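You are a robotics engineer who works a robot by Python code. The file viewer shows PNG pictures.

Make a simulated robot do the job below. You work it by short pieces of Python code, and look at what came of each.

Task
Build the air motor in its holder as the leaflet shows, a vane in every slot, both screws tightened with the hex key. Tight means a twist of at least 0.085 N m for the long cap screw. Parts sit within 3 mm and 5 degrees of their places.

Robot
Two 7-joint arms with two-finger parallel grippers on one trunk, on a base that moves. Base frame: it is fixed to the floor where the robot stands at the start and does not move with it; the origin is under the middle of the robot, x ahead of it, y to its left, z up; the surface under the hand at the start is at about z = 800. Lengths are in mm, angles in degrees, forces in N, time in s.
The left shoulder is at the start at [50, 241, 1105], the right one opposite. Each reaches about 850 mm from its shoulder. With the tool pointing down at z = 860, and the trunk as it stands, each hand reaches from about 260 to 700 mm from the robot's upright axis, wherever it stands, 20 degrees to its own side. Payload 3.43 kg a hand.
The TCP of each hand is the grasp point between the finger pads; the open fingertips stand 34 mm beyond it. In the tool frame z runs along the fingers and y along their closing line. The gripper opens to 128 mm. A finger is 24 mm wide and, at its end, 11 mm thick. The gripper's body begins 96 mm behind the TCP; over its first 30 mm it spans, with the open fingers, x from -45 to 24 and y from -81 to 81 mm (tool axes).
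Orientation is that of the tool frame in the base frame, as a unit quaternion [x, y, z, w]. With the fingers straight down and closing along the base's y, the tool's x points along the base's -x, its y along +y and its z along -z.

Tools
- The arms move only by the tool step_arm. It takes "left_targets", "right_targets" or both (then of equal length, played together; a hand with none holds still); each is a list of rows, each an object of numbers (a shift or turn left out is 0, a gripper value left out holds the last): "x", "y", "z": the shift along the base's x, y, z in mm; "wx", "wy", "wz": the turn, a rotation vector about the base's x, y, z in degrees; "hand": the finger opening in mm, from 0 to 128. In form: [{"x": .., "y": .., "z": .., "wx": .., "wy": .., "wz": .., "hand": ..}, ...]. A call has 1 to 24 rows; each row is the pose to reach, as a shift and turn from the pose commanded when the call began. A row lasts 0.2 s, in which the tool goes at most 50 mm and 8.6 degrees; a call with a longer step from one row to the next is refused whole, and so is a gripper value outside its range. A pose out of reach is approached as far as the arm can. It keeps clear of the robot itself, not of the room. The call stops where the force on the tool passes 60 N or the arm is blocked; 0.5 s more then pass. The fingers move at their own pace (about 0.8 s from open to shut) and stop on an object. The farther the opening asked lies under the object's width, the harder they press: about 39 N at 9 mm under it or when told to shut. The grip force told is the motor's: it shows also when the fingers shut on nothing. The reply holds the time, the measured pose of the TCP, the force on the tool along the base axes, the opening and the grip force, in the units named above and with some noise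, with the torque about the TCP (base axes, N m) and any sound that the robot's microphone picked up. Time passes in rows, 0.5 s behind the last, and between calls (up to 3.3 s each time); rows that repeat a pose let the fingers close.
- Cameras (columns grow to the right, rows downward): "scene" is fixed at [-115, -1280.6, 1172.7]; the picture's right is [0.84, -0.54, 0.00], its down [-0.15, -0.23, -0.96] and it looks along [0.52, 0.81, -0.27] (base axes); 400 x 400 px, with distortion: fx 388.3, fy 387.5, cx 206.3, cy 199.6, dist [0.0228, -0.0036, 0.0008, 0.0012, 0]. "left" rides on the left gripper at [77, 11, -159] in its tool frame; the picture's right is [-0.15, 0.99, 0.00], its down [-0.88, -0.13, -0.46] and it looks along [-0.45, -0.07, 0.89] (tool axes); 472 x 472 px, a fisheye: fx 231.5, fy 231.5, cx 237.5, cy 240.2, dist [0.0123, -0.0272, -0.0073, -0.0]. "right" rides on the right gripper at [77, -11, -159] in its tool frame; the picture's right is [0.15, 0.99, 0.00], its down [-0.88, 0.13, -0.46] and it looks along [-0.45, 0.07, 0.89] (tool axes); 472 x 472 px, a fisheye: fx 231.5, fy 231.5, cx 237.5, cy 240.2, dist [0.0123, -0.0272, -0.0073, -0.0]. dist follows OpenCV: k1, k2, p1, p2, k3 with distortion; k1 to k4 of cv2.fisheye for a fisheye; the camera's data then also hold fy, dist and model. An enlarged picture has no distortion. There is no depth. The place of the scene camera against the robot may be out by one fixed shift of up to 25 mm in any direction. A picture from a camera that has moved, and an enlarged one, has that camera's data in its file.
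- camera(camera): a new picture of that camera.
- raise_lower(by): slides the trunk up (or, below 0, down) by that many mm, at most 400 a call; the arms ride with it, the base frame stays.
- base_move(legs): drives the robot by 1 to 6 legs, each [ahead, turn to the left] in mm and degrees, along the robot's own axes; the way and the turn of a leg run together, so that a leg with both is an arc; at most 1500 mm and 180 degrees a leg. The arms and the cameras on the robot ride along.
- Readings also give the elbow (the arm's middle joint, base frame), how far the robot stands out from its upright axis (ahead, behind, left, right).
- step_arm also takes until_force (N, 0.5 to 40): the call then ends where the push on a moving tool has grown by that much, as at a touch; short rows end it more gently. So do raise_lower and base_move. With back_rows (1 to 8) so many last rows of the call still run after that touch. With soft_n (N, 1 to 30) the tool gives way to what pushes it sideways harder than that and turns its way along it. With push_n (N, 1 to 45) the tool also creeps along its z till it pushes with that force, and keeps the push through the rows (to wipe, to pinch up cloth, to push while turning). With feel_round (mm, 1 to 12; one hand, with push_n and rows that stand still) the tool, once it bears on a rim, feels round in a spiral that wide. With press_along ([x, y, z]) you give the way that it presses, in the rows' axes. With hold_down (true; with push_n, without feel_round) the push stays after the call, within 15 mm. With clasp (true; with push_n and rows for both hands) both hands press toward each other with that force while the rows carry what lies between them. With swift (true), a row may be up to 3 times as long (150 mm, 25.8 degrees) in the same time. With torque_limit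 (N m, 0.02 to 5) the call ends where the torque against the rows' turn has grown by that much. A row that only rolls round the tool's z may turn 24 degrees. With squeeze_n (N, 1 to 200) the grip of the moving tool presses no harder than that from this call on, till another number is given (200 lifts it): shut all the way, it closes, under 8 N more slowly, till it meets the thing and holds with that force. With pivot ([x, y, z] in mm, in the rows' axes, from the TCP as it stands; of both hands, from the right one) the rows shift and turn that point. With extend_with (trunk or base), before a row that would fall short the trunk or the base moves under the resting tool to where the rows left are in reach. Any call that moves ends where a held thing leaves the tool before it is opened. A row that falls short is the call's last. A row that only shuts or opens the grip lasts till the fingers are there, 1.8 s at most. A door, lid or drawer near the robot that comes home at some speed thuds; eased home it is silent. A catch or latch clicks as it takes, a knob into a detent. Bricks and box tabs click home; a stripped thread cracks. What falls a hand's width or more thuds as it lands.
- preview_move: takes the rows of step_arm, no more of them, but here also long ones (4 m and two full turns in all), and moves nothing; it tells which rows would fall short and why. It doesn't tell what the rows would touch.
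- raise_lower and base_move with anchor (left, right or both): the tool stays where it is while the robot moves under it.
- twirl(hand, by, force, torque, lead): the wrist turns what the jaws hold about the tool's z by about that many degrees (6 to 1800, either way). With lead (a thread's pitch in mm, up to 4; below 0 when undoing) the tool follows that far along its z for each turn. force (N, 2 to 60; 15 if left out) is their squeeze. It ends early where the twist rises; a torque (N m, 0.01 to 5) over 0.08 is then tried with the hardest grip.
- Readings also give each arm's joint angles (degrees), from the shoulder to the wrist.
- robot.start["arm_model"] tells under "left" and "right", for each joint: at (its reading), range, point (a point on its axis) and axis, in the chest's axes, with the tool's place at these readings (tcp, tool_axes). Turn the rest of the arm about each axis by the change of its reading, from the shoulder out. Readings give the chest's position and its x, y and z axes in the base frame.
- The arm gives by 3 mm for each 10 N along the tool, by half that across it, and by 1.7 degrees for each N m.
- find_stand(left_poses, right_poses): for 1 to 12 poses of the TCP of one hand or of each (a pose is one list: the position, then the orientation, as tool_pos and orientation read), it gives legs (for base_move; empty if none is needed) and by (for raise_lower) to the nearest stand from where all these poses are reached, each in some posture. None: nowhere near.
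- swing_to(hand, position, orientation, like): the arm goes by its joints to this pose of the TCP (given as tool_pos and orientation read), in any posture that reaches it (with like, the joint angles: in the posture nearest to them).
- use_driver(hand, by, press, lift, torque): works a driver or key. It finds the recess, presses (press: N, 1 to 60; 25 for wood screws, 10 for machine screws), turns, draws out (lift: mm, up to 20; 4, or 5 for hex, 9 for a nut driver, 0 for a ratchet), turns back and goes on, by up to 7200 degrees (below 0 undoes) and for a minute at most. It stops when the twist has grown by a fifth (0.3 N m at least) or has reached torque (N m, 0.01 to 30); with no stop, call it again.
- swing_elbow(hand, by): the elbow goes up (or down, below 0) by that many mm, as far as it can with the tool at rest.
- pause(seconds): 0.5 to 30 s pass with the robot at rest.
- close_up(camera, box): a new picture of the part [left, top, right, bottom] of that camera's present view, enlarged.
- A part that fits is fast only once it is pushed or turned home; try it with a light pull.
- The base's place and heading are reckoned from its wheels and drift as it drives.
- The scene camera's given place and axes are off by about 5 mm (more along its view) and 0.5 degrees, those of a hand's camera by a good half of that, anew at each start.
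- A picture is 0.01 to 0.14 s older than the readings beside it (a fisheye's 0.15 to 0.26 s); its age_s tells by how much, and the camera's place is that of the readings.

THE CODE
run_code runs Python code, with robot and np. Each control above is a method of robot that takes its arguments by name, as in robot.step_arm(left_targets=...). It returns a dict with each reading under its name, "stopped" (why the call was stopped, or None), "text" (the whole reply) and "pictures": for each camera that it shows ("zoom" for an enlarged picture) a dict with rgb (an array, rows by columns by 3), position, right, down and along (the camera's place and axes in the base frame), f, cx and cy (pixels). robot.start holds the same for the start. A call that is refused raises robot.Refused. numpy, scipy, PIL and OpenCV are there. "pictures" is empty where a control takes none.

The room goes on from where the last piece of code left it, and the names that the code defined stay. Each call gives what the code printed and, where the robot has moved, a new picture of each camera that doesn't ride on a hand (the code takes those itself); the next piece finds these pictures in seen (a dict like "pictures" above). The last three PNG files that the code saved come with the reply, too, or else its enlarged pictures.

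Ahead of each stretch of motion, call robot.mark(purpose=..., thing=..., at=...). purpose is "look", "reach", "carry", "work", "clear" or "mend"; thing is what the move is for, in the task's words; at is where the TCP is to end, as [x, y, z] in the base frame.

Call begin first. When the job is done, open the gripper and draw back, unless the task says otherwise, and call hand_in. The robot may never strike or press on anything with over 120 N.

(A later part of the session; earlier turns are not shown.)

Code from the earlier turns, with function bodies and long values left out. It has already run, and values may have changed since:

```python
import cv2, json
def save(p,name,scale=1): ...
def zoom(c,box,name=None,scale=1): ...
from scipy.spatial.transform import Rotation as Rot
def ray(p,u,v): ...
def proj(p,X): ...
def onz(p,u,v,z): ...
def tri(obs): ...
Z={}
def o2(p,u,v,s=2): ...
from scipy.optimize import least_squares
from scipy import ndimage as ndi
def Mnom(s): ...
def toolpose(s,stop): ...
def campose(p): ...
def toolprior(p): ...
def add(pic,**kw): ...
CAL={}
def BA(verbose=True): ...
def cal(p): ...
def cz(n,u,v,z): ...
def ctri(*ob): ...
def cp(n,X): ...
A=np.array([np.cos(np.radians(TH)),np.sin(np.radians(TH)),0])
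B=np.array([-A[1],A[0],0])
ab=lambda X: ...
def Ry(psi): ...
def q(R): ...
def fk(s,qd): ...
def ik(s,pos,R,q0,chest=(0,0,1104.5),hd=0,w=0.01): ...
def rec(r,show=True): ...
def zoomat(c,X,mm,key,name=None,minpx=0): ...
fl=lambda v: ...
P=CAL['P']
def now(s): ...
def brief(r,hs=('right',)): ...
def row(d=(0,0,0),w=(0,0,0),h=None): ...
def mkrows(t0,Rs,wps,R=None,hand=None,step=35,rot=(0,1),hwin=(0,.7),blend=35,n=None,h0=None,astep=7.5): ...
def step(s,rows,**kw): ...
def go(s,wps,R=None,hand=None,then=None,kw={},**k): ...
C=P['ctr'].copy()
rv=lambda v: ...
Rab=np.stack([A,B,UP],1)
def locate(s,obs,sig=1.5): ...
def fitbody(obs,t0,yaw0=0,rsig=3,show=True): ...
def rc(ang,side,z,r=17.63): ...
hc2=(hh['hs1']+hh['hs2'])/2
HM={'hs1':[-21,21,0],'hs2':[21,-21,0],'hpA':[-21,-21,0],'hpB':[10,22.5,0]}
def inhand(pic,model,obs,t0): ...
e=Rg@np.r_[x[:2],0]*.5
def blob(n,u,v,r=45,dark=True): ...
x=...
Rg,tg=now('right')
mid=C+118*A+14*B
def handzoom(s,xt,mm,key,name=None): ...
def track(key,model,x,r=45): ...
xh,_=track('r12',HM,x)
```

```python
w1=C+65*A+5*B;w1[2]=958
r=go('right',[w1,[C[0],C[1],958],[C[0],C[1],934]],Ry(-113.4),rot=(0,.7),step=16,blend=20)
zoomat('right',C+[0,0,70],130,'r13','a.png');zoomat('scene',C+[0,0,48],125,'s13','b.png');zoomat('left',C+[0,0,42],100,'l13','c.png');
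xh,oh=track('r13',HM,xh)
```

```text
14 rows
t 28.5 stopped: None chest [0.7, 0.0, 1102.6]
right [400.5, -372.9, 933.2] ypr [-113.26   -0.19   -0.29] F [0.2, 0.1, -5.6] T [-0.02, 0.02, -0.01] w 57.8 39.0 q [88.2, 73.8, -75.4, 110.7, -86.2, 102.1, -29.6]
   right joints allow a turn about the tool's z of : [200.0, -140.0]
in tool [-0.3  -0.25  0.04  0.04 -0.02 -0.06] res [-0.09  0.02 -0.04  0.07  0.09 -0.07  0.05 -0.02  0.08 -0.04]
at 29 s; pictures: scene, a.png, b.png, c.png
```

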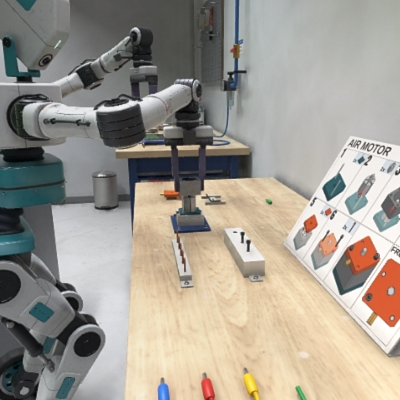

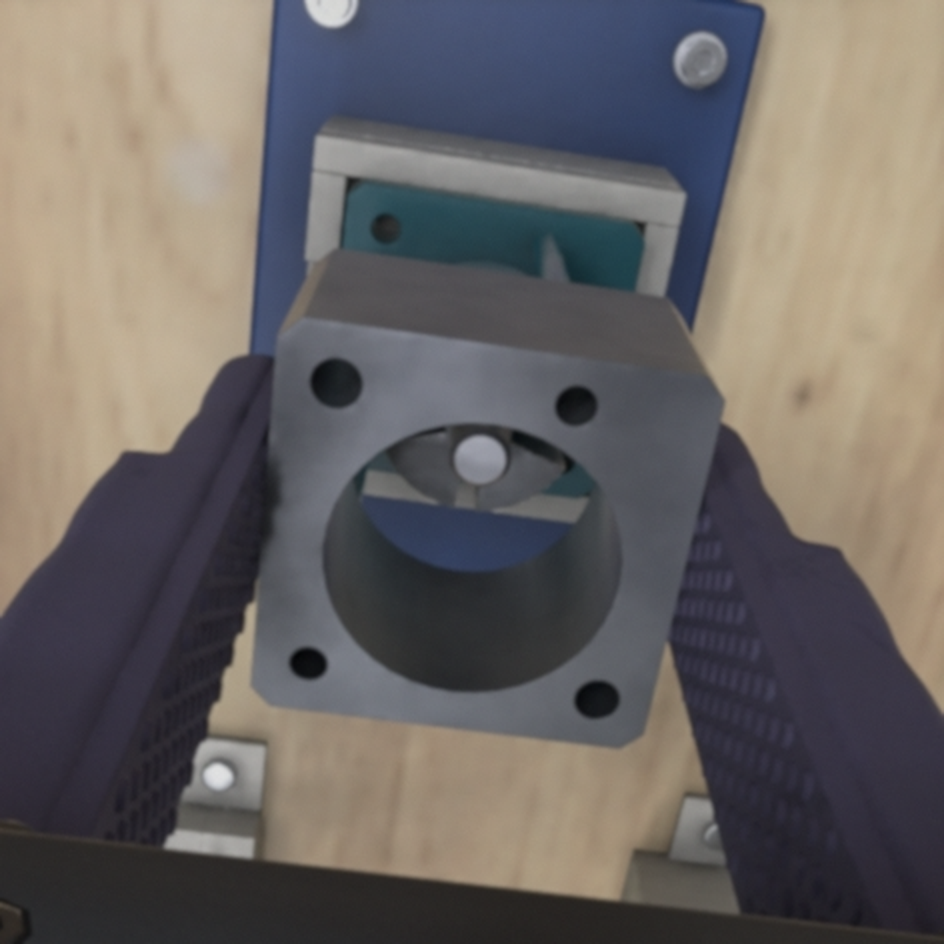

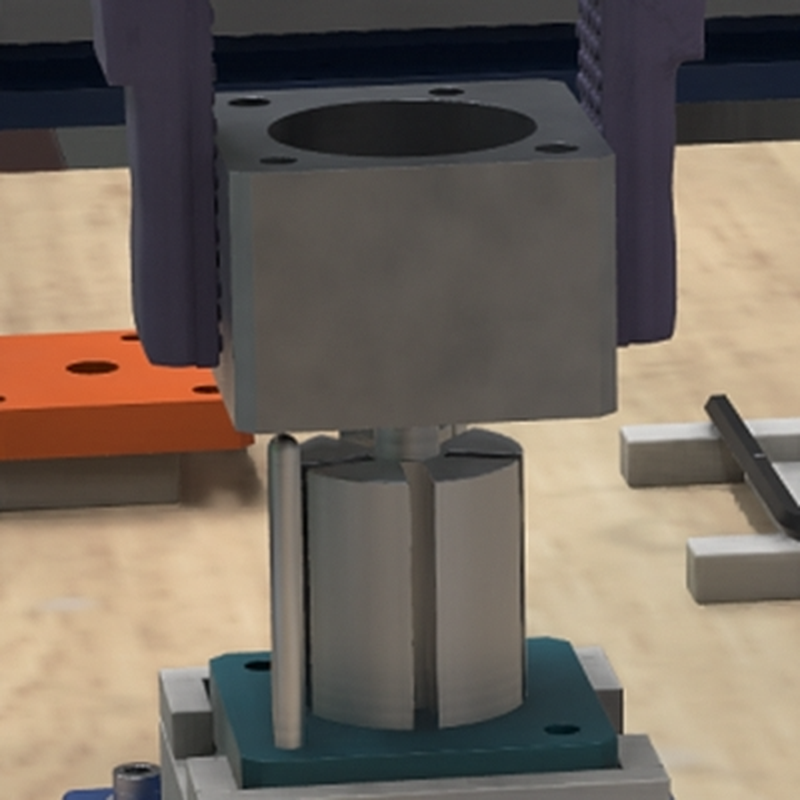

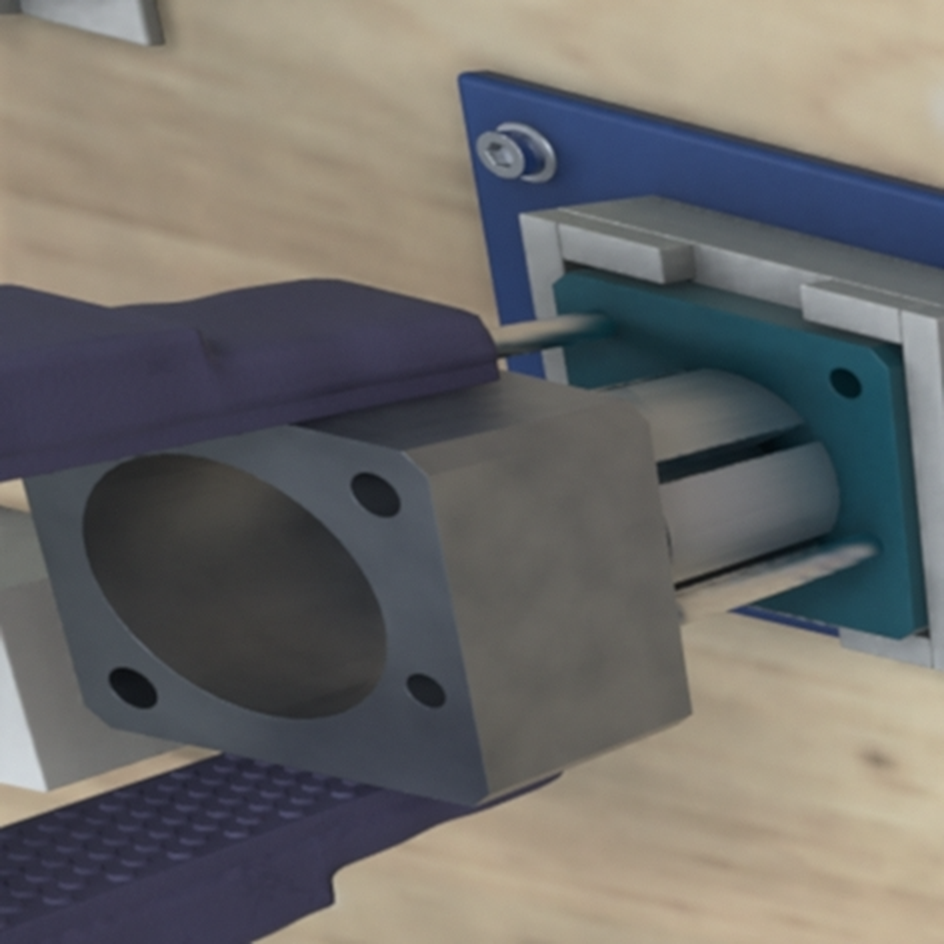

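```python
P['shaft']=C+[0,0,60.2]
print('shaft seen',ctri(('s8',405,282),('l8',463,541)),P['shaft'])
locate('right',[('r13','hole2',*blob('r13',385,228,25)),('r13','bolt4',701,62),('r13','vb1',218,775),('r13','shaft',*blob('r13',480,459,35,False))])
locate('left',[('l13','hole2',*blob('l13',845,382,25)),('l13','bolt1',499,155)])
ob=[('r13',HM[k],*v) for k,v in oh.items()]+[('s13',HM[k],*v) for k,v in dict(hs1=(249,101),hs2=(557,148),hpA=(278,160),hpB=(446,92)).items()]+[('l13',HM[k],*blob('l13',*v,38)) for k,v in dict(hs1=(375,494),hs2=(133,688),hpB=(426,690)).items()]
x=fitbody(ob,C+[0,0,92])
Rg,tg=now('right');print(ab(tg+Rg@xh[:3]-C), np.degrees(Rot.from_matrix(Rab.T@Rg@rv(xh[3:])@Ry(-90).T).as_rotvec()))
print(ab(P['pinA_top']-C),ab(P['pinB_top']-C),ab(P['hole1']-C),ab(P['hole2']-C))
```

```text
shaft seen (array([ 402.08, -371.58,  901.24]), [0.31503702262718486, 0.3150370226270793]) [ 401.1  -372.25  901.89]
locate right [-0.48 -0.89  0.91 -0.05 -0.03  0.01] res [-0.81  1.17  2.82 -0.96  0.29  1.62 -2.05  0.69] tcp [ 400.75 -372.64  934.2 ]
locate left [-0.11 -0.03 -0.02  0.01  0.01 -0.02] res [-0.61  0.    0.55 -0.19] tcp [ 440.03   -7.96 1104.14]
body offset a,b,z [ 0.04 -1.39 -0.19] turn [-0.02 -0.05  0.17] sd [0.1  0.12 0.1  0.26 0.3  0.2 ] 
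 res [ 3.41  3.62  1.67  1.11  3.31  1.57  2.33  3.28 -3.23  0.17 -4.34 -0.69 -3.55 -0.25 -3.13 -1.43  1.9  -0.07  2.2  -1.29  1.33 -0.6 ]
[-0.41 -0.79 92.47] [-0.16 -0.25  0.19]
[-20.98 -21.02  48.11] [10.1  22.34 47.78] [ 21.05 -21.14   0.01] [-21.02  20.85   0.01]
at 29 s; pictures: none, as the robot has not moved
```

```python
print(cp('s13',P['hole1']),cp('s13',P['pinA_top']),cp('s13',P['bolt1']),blob('s13',562,729,30))
d=0.5*A+0.9*B
rows=[row(d+[0,0,-z],[0,0,-.15]) for z in (1,3,5,7,9,11,13,15,19,24,29,34,39,44,47,50,51,52,53,54,55)]
r=step('right',rows,until_force=8)
zoomat('scene',C+[0,0,35],125,'s14','b.png');zoomat('left',C+[0,0,30],100,'l14','c.png');
```

```text
[559.33 728.2 ] [279.9  439.74] [ 202.21 1003.97] [560.92 729.34]
t 33.5 stopped: stopped in row 21 (right hand): the force on the tool changed by as much as was asked; the commanded pose now lies on the row's line, as far along as the tool got chest [0.6, 0.1, 1102.5]
right [402.6, -371.1, 880.4] ypr [-113.67   -0.06   -0.1 ] F [0.0, 0.5, -4.4] T [0.0, -0.05, 0.02] w 57.8 39.4 q [82.0, 74.7, -78.0, 111.9, -90.5, 94.7, -29.3]
   right joints allow a turn about the tool's z of : [200.0, -140.0]
   stopped in row 21 (right hand) : the force on the tool changed by as much as was asked; the commanded pose now lies on the row's line, as far along as the tool got
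at 34 s; pictures: scene, b.png, c.png
```

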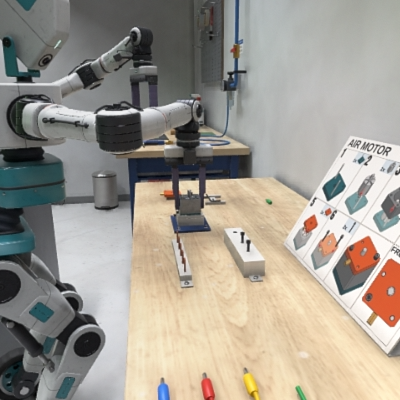

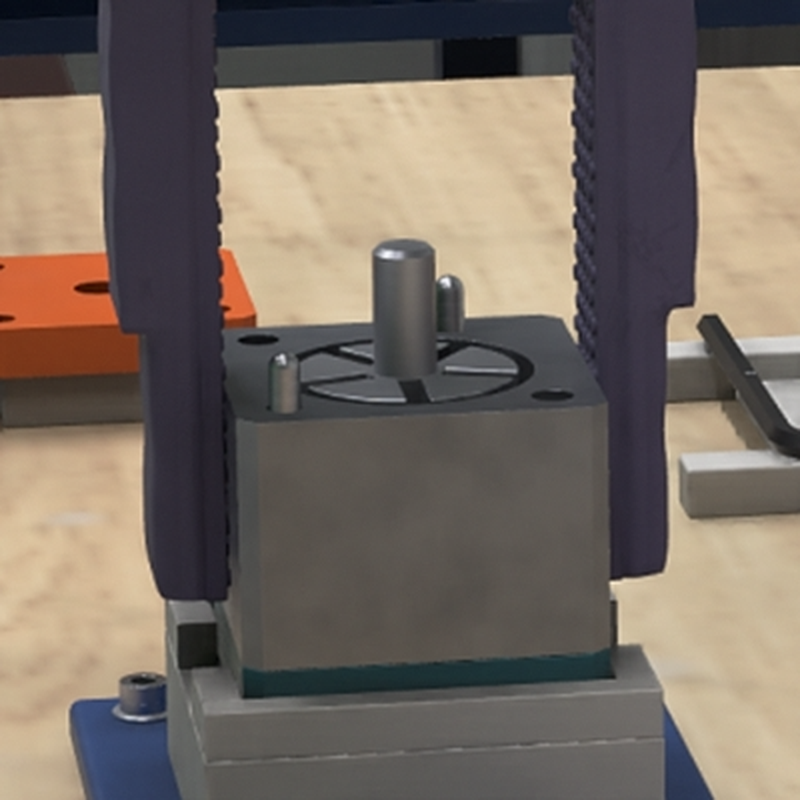

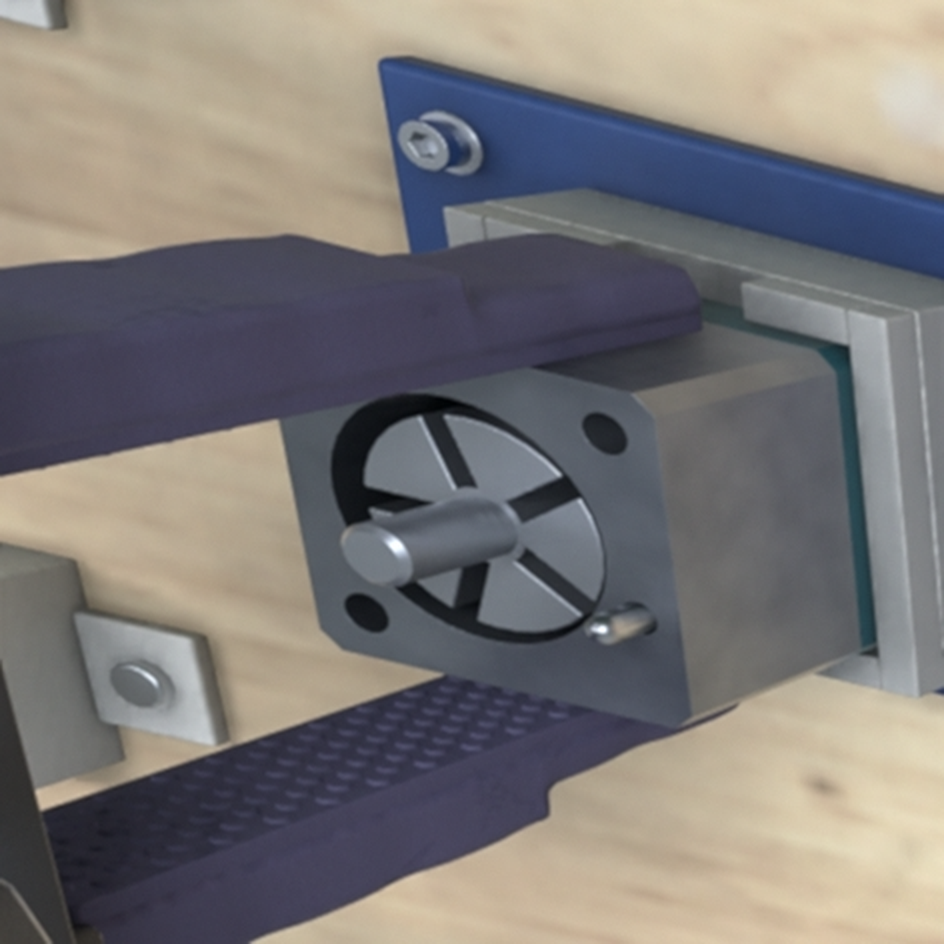

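```python
zoomat('right',C+[0,0,42],85,'r14','a.png')
Rg,tg=now('right');print(tg)
robot.mark(purpose='clear',thing='housing',at=fl(tg))
step('right',[row(h=76)])
g=P['v1']-6.3*B+[0,0,34-11]
robot.mark(purpose='reach',thing='vane',at=fl(g))
Rg,tg=now('right')
r=go('right',[tg+[0,0,80],g+[0,0,62],g],Ry(-113.4),hand=18,hwin=(.33,1),blend=28,step=33)
zoomat('right',P['v1'],50,'r16','b.png');zoomat('scene',P['v1']-[0,0,10],100,'s16','c.png');
```

```text
[ 402.39 -371.52  880.82]
t 34.3 stopped: None chest [0.4, 0.3, 1102.6]
right [402.7, -370.4, 882.6] ypr [-113.67   -0.16   -0.03] F [0.6, -0.4, 0.7] T [-0.01, 0.02, -0.01] w 75.7 0.1 q [82.0, 74.5, -78.0, 111.8, -90.5, 94.7, -29.3]
   left_mean force : [-0.1, -0.11, -0.15]
   right_mean force : [-0.67, -0.07, -1.6]
   right joints allow a turn about the tool's z of : [200.0, -140.0]
13 rows
t 37.2 stopped: None chest [-0.6, 0.5, 1104.6]
right [284.5, -514.0, 865.7] ypr [-113.1    -0.03   -0.25] F [-0.6, -0.8, 0.1] T [-0.03, -0.03, -0.01] w 17.8 0.1 q [81.9, 105.7, -84.2, 115.5, -89.0, 87.4, -57.1]
   right joints allow a turn about the tool's z of : [220.0, -110.0]
at 37 s; pictures: scene, a.png, b.png, c.png
```

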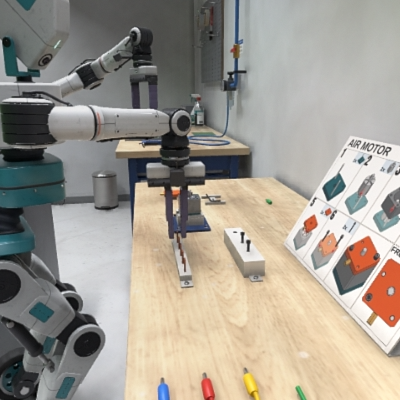

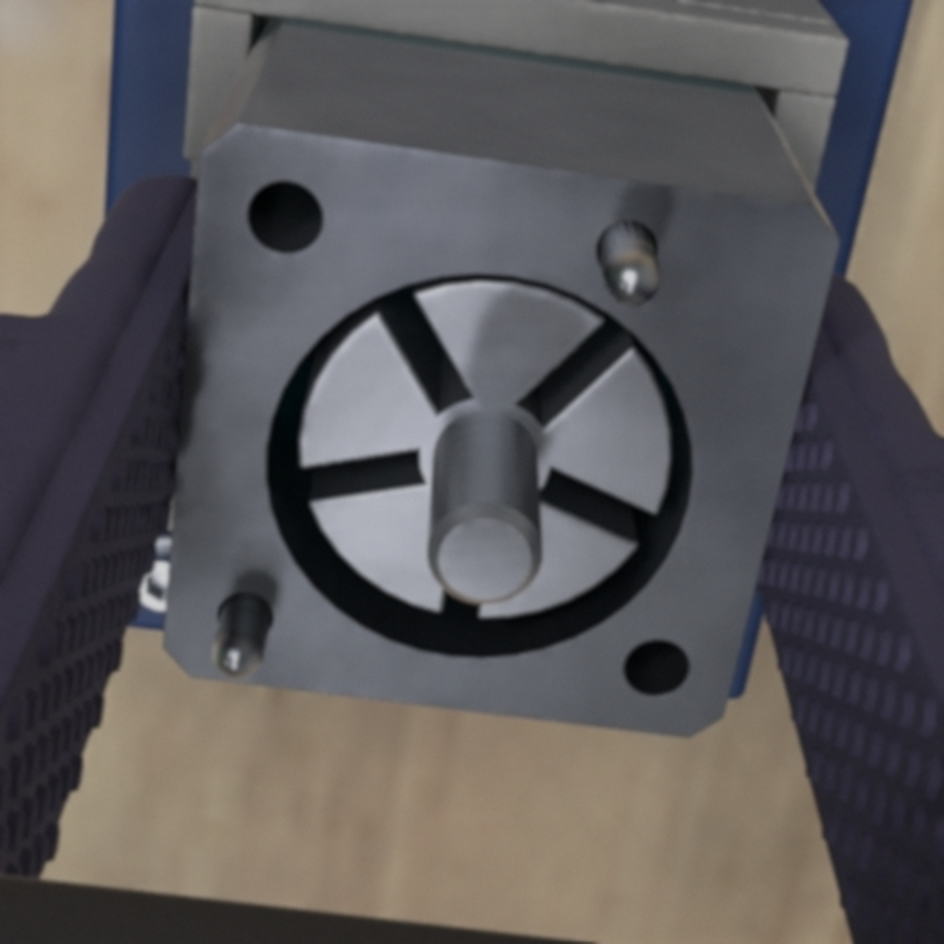

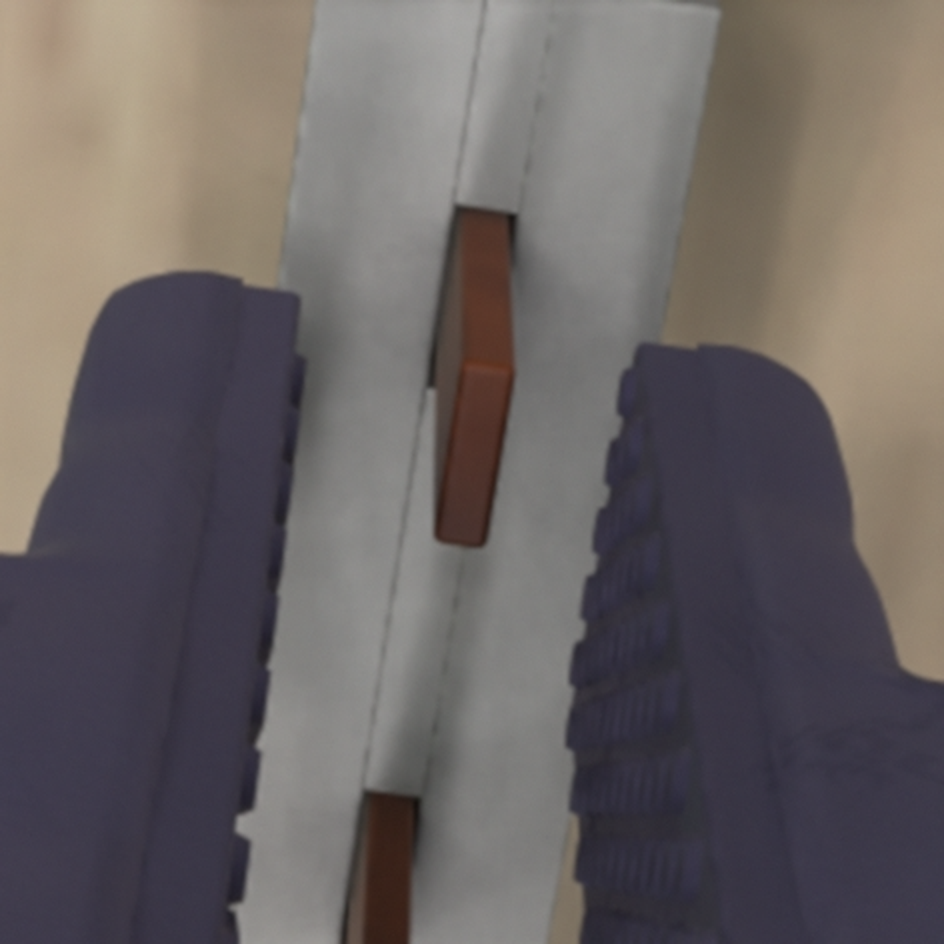

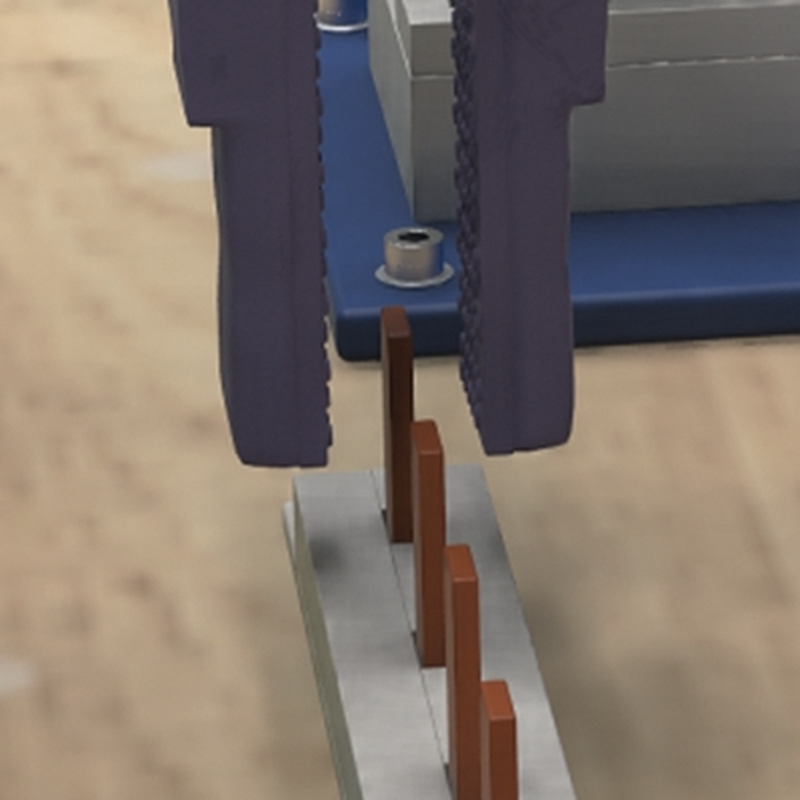

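```python
def toolpt(n,u,v,z=None,y=None):
    Rm,tm=CAL['mount'][Z[n]['cam']];p=Z[n];d=Rm@np.array([((u+.5)/2-.5-p['cx'])/p['f'],((v+.5)/2-.5-p['cy'])/p['f'],1])
    return tm+d*((z-tm[2])/d[2] if z is not None else (y-tm[1])/d[1])
def toolpx(n,X):
    Rm,tm=CAL['mount'][Z[n]['cam']];p=Z[n];qq=Rm.T@(np.array(X,float)-tm);return (qq[:2]/qq[2]*p['f']+[p['cx'],p['cy']])*2+.5
Rg,tg=now('right');print(tg)
for uv in [(463,362),(513,367),(486,547),(436,541)]: print(toolpt('r16',*uv,tg[2]-843))
for uv in [(468,209),(510,214)]: print(toolpt('r16',*uv,tg[2]-815.5))
print('fingers',toolpt('r16',299,293,34),toolpt('r16',638,342,34))
print(cp('s16',tg+Rg@[-11.8,-9.9,34]),cp('s16',tg+Rg@[-11.8,9.9,34]),cp('s16',P['v1']))
# housing top and slots
x=fitbody([('s14',HM['hs1'],258,339),('s14',HM['hs2'],552,395),('s14',[0,0,20.2],404,246)],C+[0,0,40],rsig=.1)
P['H1']=C+Rab@[-21,21,40];P['H2']=C+Rab@[21,-21,40]
locate('right',[('r14','H1',*blob('r14',285,216,50)),('r14','H2',*blob('r14',657,667,50)),('r14','shaft',485,558)])
RM=[((126,1),(378,312)),((126,-1),(414,292)),((54,1),(605,319)),((54,-1),(634,349)),((-18,1),(658,515)),((-18,-1),(637,546)),((-90,1),(478,617)),((-90,-1),(440,612)),((-162,1),(309,502)),((-162,-1),(301,467))]
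x=fitbody([('r14',rc(a,s,0),*uv) for (a,s),uv in RM],C+[0,0,39.8],rsig=1)
```

```text
[ 284.37 -513.74  865.34]
[13.01 -0.78 22.34]
[13.12  1.91 22.34]
[ 2.71  2.04 22.34]
[ 2.65 -0.72 22.34]
[13.36 -0.45 49.84]
[13.43  2.11 49.84]
fingers [11.74 -9.91 34.  ] [11.73  9.49 34.  ]
[323.23 464.36] [485.55 453.04] [395.81 317.36]
body offset a,b,z [ 1.02  6.19 -1.68] turn [0.02 0.03 0.  ] sd [0.85 7.05 1.88 0.1  0.1  0.1 ] 
 res [ 1.47  1.46  0.65  0.02 -2.53 -1.45]
locate right [-1.05 -0.6   0.6  -0.01 -0.02  0.04] res [-0.64  1.03  2.33  0.39 -2.01 -0.52] tcp [ 401.34 -372.12  881.42]
body offset a,b,z [0.17 0.35 0.91] turn [ 0.12 -0.21 -0.41] sd [0.06 0.25 0.54 0.55 0.56 0.2 ] 
 res [-0.7  -0.16  1.63  0.88 -0.68  0.81  0.21 -0.73 -0.66 -1.08  0.53  0.42  1.22  0.43 -0.46  0.27 -0.06  0.42 -0.81 -1.41]
at 37 s; pictures: none, as the robot has not moved
```

```python
e=1.7*B+0.6*A
step('right',[row(e),row(e,h=0)])
def slotpose(phi,off,rv_=12.8):
    u=Rab@[np.cos(np.radians(phi)),np.sin(np.radians(phi)),0]
    psi=-23.4+phi+(0 if off>0 else 180);psi=(psi+113.4+180)%360-180-113.4
    return C+u*(rv_+abs(off)),psi
tp,psi=slotpose(-90,6.2)
robot.mark(purpose='carry',thing='vane',at=fl([tp[0],tp[1],918]))
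Rg,tg=now('right')
r=go('right',[tg+[0,0,70],[tp[0],tp[1],975],[tp[0],tp[1],949]],Ry(psi),blend=30,step=30)
def vlook(tag,phi):
    u=Rab@[np.cos(np.radians(phi)),np.sin(np.radians(phi)),0]
    zoomat('right',C+[0,0,44]+3*u,75,'r'+tag,'a.png');zoomat('scene',C+[0,0,52]+5*u,80,'s'+tag,'b.png');zoomat('left',C+[0,0,52]+5*u,70,'l'+tag,'c.png')
vlook('18',-90)
```

```text
t 38.1 stopped: None chest [-0.7, 0.5, 1104.6]
right [286.3, -513.6, 866.3] ypr [-113.1    -0.03   -0.25] F [-0.5, 0.8, -1.1] T [0.01, 0.0, -0.01] w 1.7 39.1 q [81.9, 105.3, -84.1, 115.4, -89.1, 87.4, -56.8]
   right joints allow a turn about the tool's z of : [220.0, -110.0]
11 rows
t 40.6 stopped: None chest [-0.8, 0.5, 1104.1]
right [393.6, -389.1, 948.1] ypr [-113.67   -0.1     0.06] F [-0.5, -0.6, -0.6] T [-0.02, -0.02, 0.02] w 1.9 38.9 q [88.1, 76.2, -72.7, 110.2, -85.0, 104.5, -31.7]
   right joints allow a turn about the tool's z of : [200.0, -140.0]
at 41 s; pictures: scene, a.png, b.png, c.png
```

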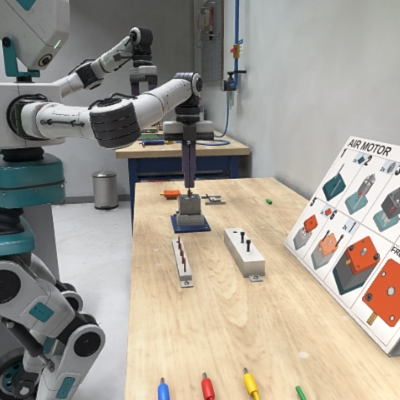

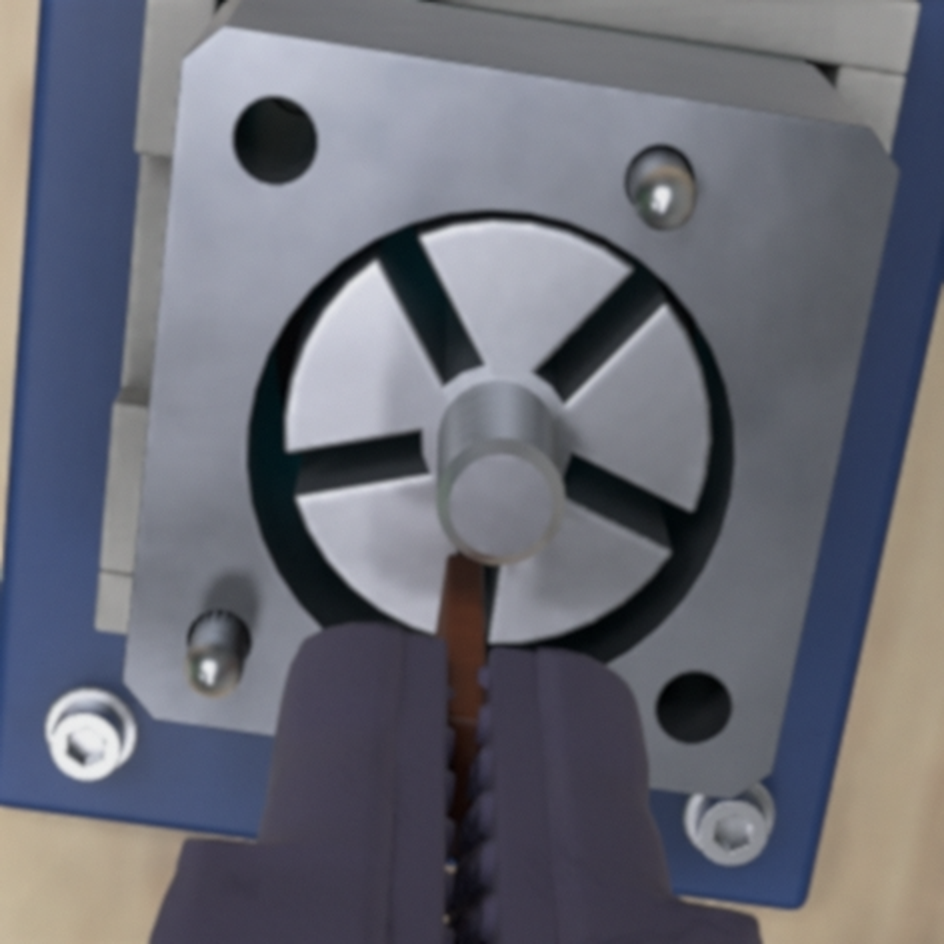

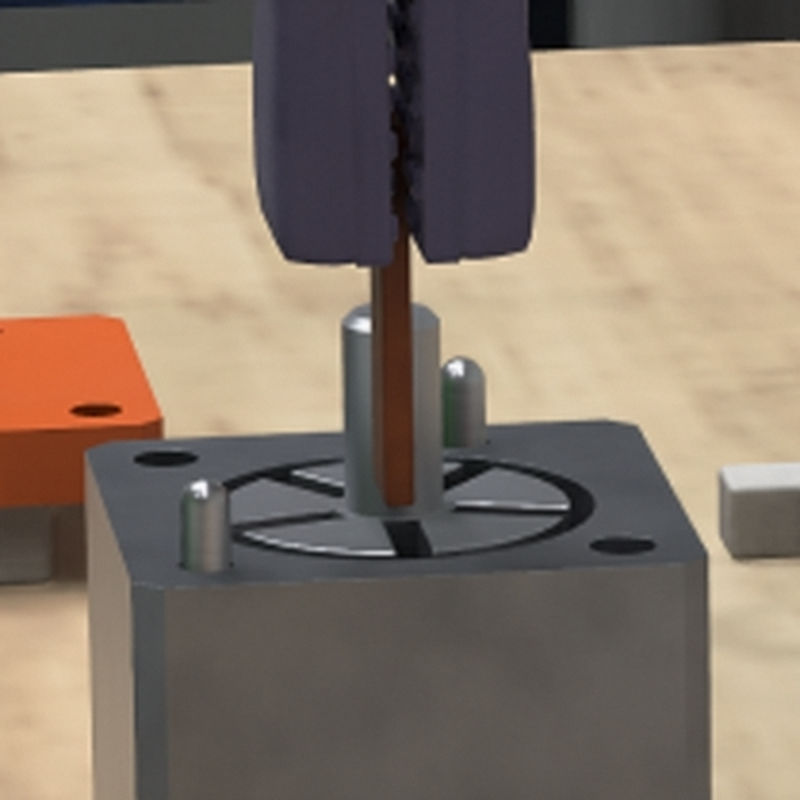

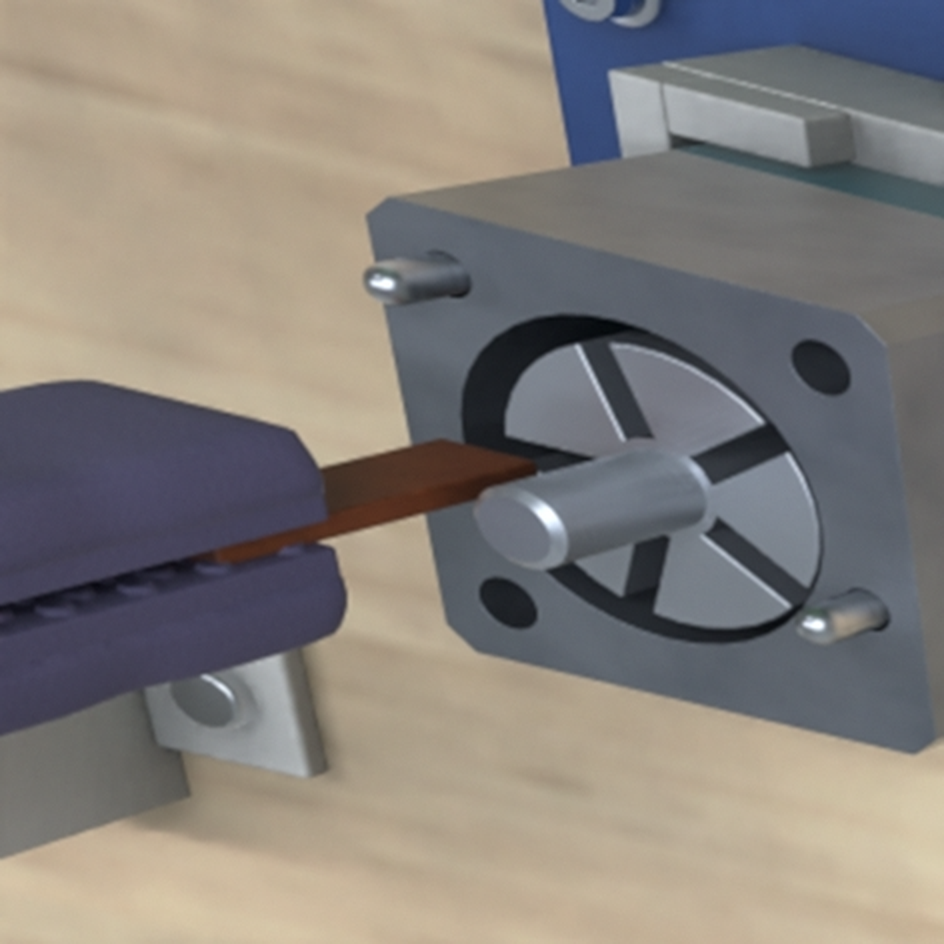

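```python
def pin_to(n,obs):
    """shift the picture's centre so that nearby landmarks match"""
    e=np.array([np.array(uv)-cp(n,P[k] if isinstance(k,str) else k) for k,uv in obs]);m=e.mean(0)
    Z[n]['cx']+=m[0]/2;Z[n]['cy']+=m[1]/2;print(n,'shift',m,'rest',(e-m).ravel())
locate('right',[('r18','H1',*blob('r18',275,140,55)),('r18','H2',*blob('r18',694,707,50)),('r18','bolt1',86,745),('r18','bolt2',733,833)])
pin_to('r18',[('H1',blob('r18',275,140,55)),('H2',blob('r18',694,707,50))])
pin_to('s18',[('H1',blob('s18',165,458,42)),('H2',blob('s18',622,545,42))])
pin_to('l18',[('H1',blob('l18',821,367,42)),('H2',blob('l18',508,602,42))])
T0=C+[0,0,40]
for ob in ([('s18',386,507),('l18',440,439)],[('r18',449,554),('l18',535,461)],[('s18',396,552),('l18',505,436)],[('r18',501,503),('l18',512,527),('s18',391,311)]):
    X,e=ctri(*ob);print(ab(X-T0),e)
print(ab(cz('s18',396,552,T0[2]-.1)-T0),ab(cz('s18',432,551,T0[2]-.1)-T0),ab(cz('r18',492,642,T0[2]-.1)-T0))
RM=[((126,1),(376,259)),((126,-1),(418,235)),((54,1),(634,269)),((54,-1),(667,303)),((-18,1),(694,513)),((-18,-1),(671,551)),((-90,1),(492,642)),((-162,1),(294,496)),((-162,-1),(285,453))]
x=fitbody([('r18',rc(a,s,0),*uv) for (a,s),uv in RM],C+[0,0,39.8],rsig=.3)
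Rg,tg=now('right');print(ab(tg-T0), Rg.T@(ctri(('r18',449,554),('l18',535,461))[0]-tg))
```

```text
locate right [-1.37  0.13  1.08 -0.08  0.19 -0.02] res [-0.72 -0.94  2.7  -1.05 -2.54  1.88 -1.37  1.6 ] tcp [ 392.5  -389.29  949.24]
r18 shift [-0.99  0.99] rest [ 1.71 -0.06 -1.71  0.06]
s18 shift [25.43  1.57] rest [ 25.84   1.01 -25.84  -1.01]
l18 shift [3.07 4.63] rest [ 0.96  0.68 -0.96 -0.68]
[ -3.75 -19.5    5.72] [1.5296311516216061, 1.5296311516214969]
[-2.62 -8.52  6.71] [0.01967513554206851, 0.01967513554186619]
[ -3.   -17.13   0.15] [1.045586041417332, 1.045586041417311]
[-0.65  0.16 20.52] [0.9190678309371026, 0.46286174049741596, 1.3597148576031708]
[ -4.03 -17.85  -0.1 ] [ -0.43 -18.16  -0.1 ] [  2.45 -17.69  -0.1 ]
body offset a,b,z [0.25 0.07 1.11] turn [ 0.12 -0.03 -0.15] sd [0.05 0.14 0.59 0.3  0.29 0.14] 
 res [-0.25  0.02  1.3   0.41 -1.37 -1.25 -0.35 -0.12  0.16 -2.24  0.66  1.18 -2.57  1.79  1.1   1.81  0.76 -1.67]
[ -1.13 -19.05  67.55] [10.55 -1.52 60.84]
at 41 s; pictures: none, as the robot has not moved
```

```python
pin_to('s18',[('H1',(165,458)),('H2',(622,545))])
for ob in ([('s18',386,507),('l18',440,439)],[('r18',449,554),('l18',535,461)],[('s18',396,552),('l18',505,436)],[('r18',501,503),('l18',512,527),('s18',391,311)]):
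    X,e=ctri(*ob);print(ab(X-T0),e, Rg.T@(X-tg))
print(ab(cz('s18',396,552,T0[2]-.1)-T0),ab(cz('s18',432,551,T0[2]-.1)-T0),ab(cz('r18',492,642,T0[2]-.1)-T0))
```

```text
s18 shift [-24.55  -2.65] rest [ 1.11 -0.93 -1.11  0.93]
[ -2.32 -20.45   5.14] [0.5020877173727533, 0.5020877173727384] [-1.38 -1.15 62.42]
[-2.62 -8.52  6.71] [0.01967513554206851, 0.01967513554186619] [10.55 -1.52 60.84]
[ -1.57 -18.06  -0.44] [0.011151992359989437, 0.011151992359997025] [ 1.02 -0.41 67.99]
[ 0.29 -0.29 19.99] [0.17241452098586002, 0.2324210997172001, 0.16737228340253515] [18.79  1.34 47.55]
[ -1.73 -19.32  -0.1 ] [  1.86 -19.62  -0.1 ] [  2.45 -17.69  -0.1 ]
at 41 s; pictures: none, as the robot has not moved
```

```python
d=1.35*A+0.7*B
r=step('right',[row(d+[0,0,-z],[0,0,.2]) for z in (2,4,6,8,11,15,20,25,29,31)],until_force=3)
vlook('19',-90)
```

```text
t 43.1 stopped: None chest [-0.7, 0.5, 1104.1]
right [393.8, -389.8, 916.5] ypr [-113.26   -0.25    0.03] F [-0.5, 0.0, 0.2] T [0.03, -0.03, -0.01] w 1.9 38.9 q [84.5, 77.1, -74.3, 111.2, -87.4, 100.0, -32.7]
   right joints allow a turn about the tool's z of : [200.0, -140.0]
at 43 s; pictures: scene, a.png, b.png, c.png
```

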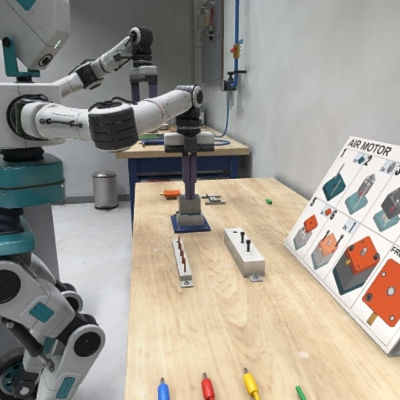

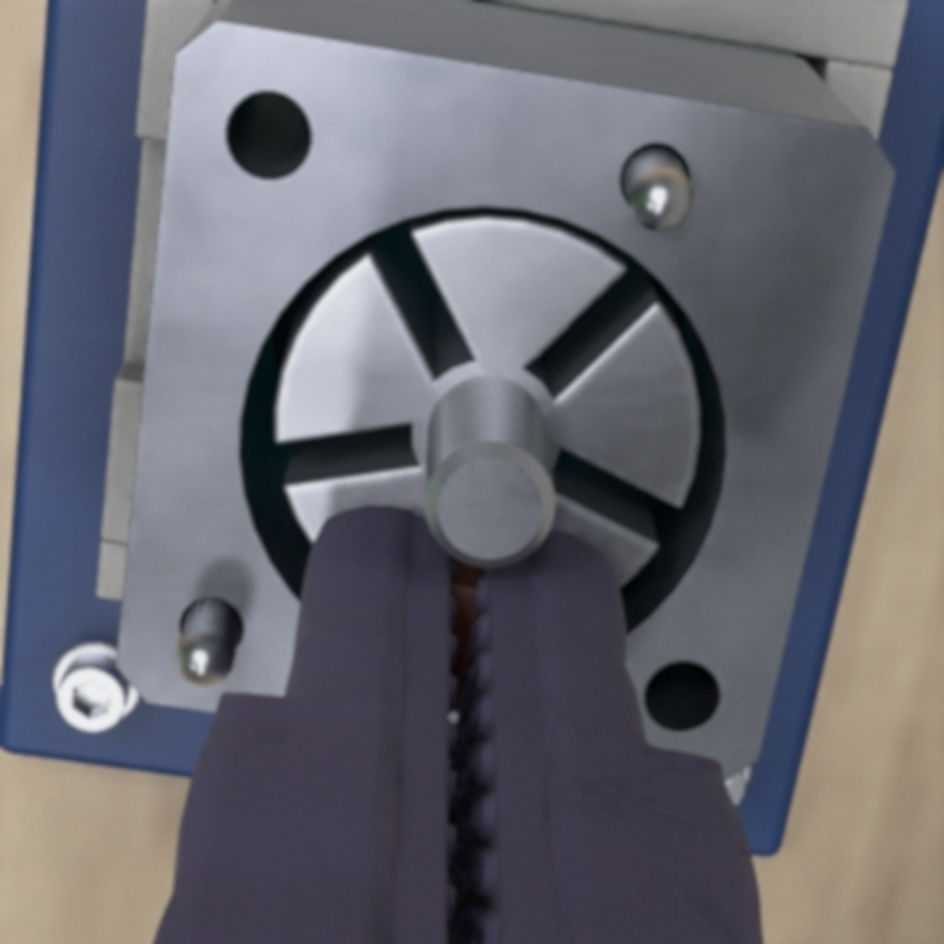

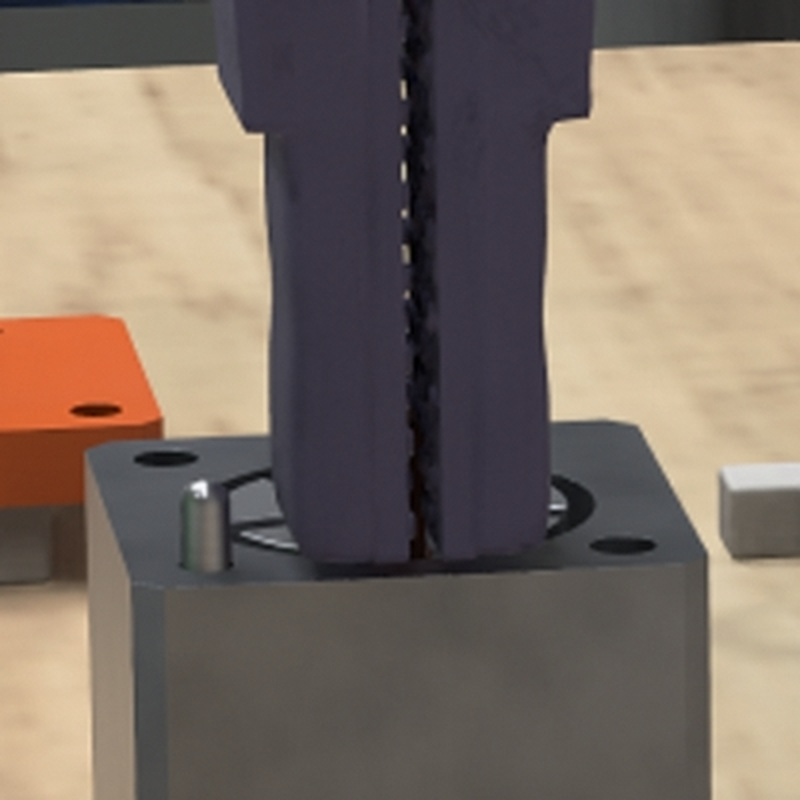

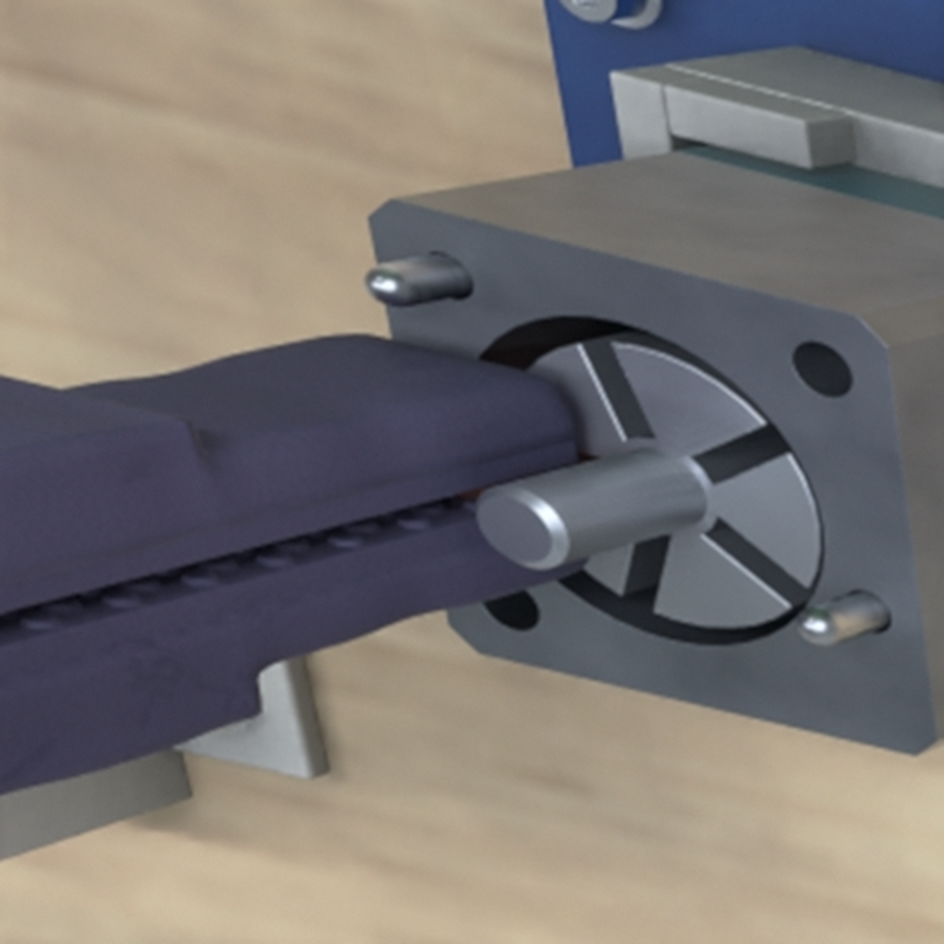

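```python
def release_vane(tag,phi):
    Rg,tg=now('right');robot.mark(purpose='clear',thing='vane',at=fl(tg))
    step('right',[row(h=8)])
def to_vane(k,off,tag):
    g=P[k]-off*B+[0,0,34-11]
    robot.mark(purpose='reach',thing='vane',at=fl(g));Rg,tg=now('right')
    go('right',[[tg[0],tg[1],952],g+[0,0,50],g],Ry(-113.4),hand=18,hwin=(.2,1),rot=(.12,.8),blend=24,step=33)
    zoomat('right',P[k],50,'r'+tag,'a.png');zoomat('left',T0,70,'l'+tag,'c.png')
release_vane('20',-90)
to_vane('v2',6.2,'21')
```

```text
t 43.9 stopped: None chest [-0.7, 0.5, 1104.1]
right [393.7, -389.8, 916.4] ypr [-113.26   -0.25    0.03] F [-0.8, 0.8, -0.4] T [0.01, 0.02, -0.01] w 7.5 0.1 q [84.5, 77.1, -74.3, 111.2, -87.4, 99.9, -32.7]
   left_mean force : [-0.05, 0.02, 0.12]
   right_mean force : [0.39, 0.07, 0.03]
   right joints allow a turn about the tool's z of : [200.0, -140.0]
12 rows
t 46.8 stopped: None chest [-0.9, 0.4, 1102.4]
right [270.2, -550.4, 865.4] ypr [-113.67    0.1    -0.06] F [0.2, 0.7, 0.1] T [0.01, -0.02, -0.01] w 18.7 0.0 q [80.2, 108.7, -83.3, 110.7, -88.1, 86.6, -64.3]
   right joints allow a turn about the tool's z of : [230.0, -100.0]
at 47 s; pictures: scene, a.png, c.png
```

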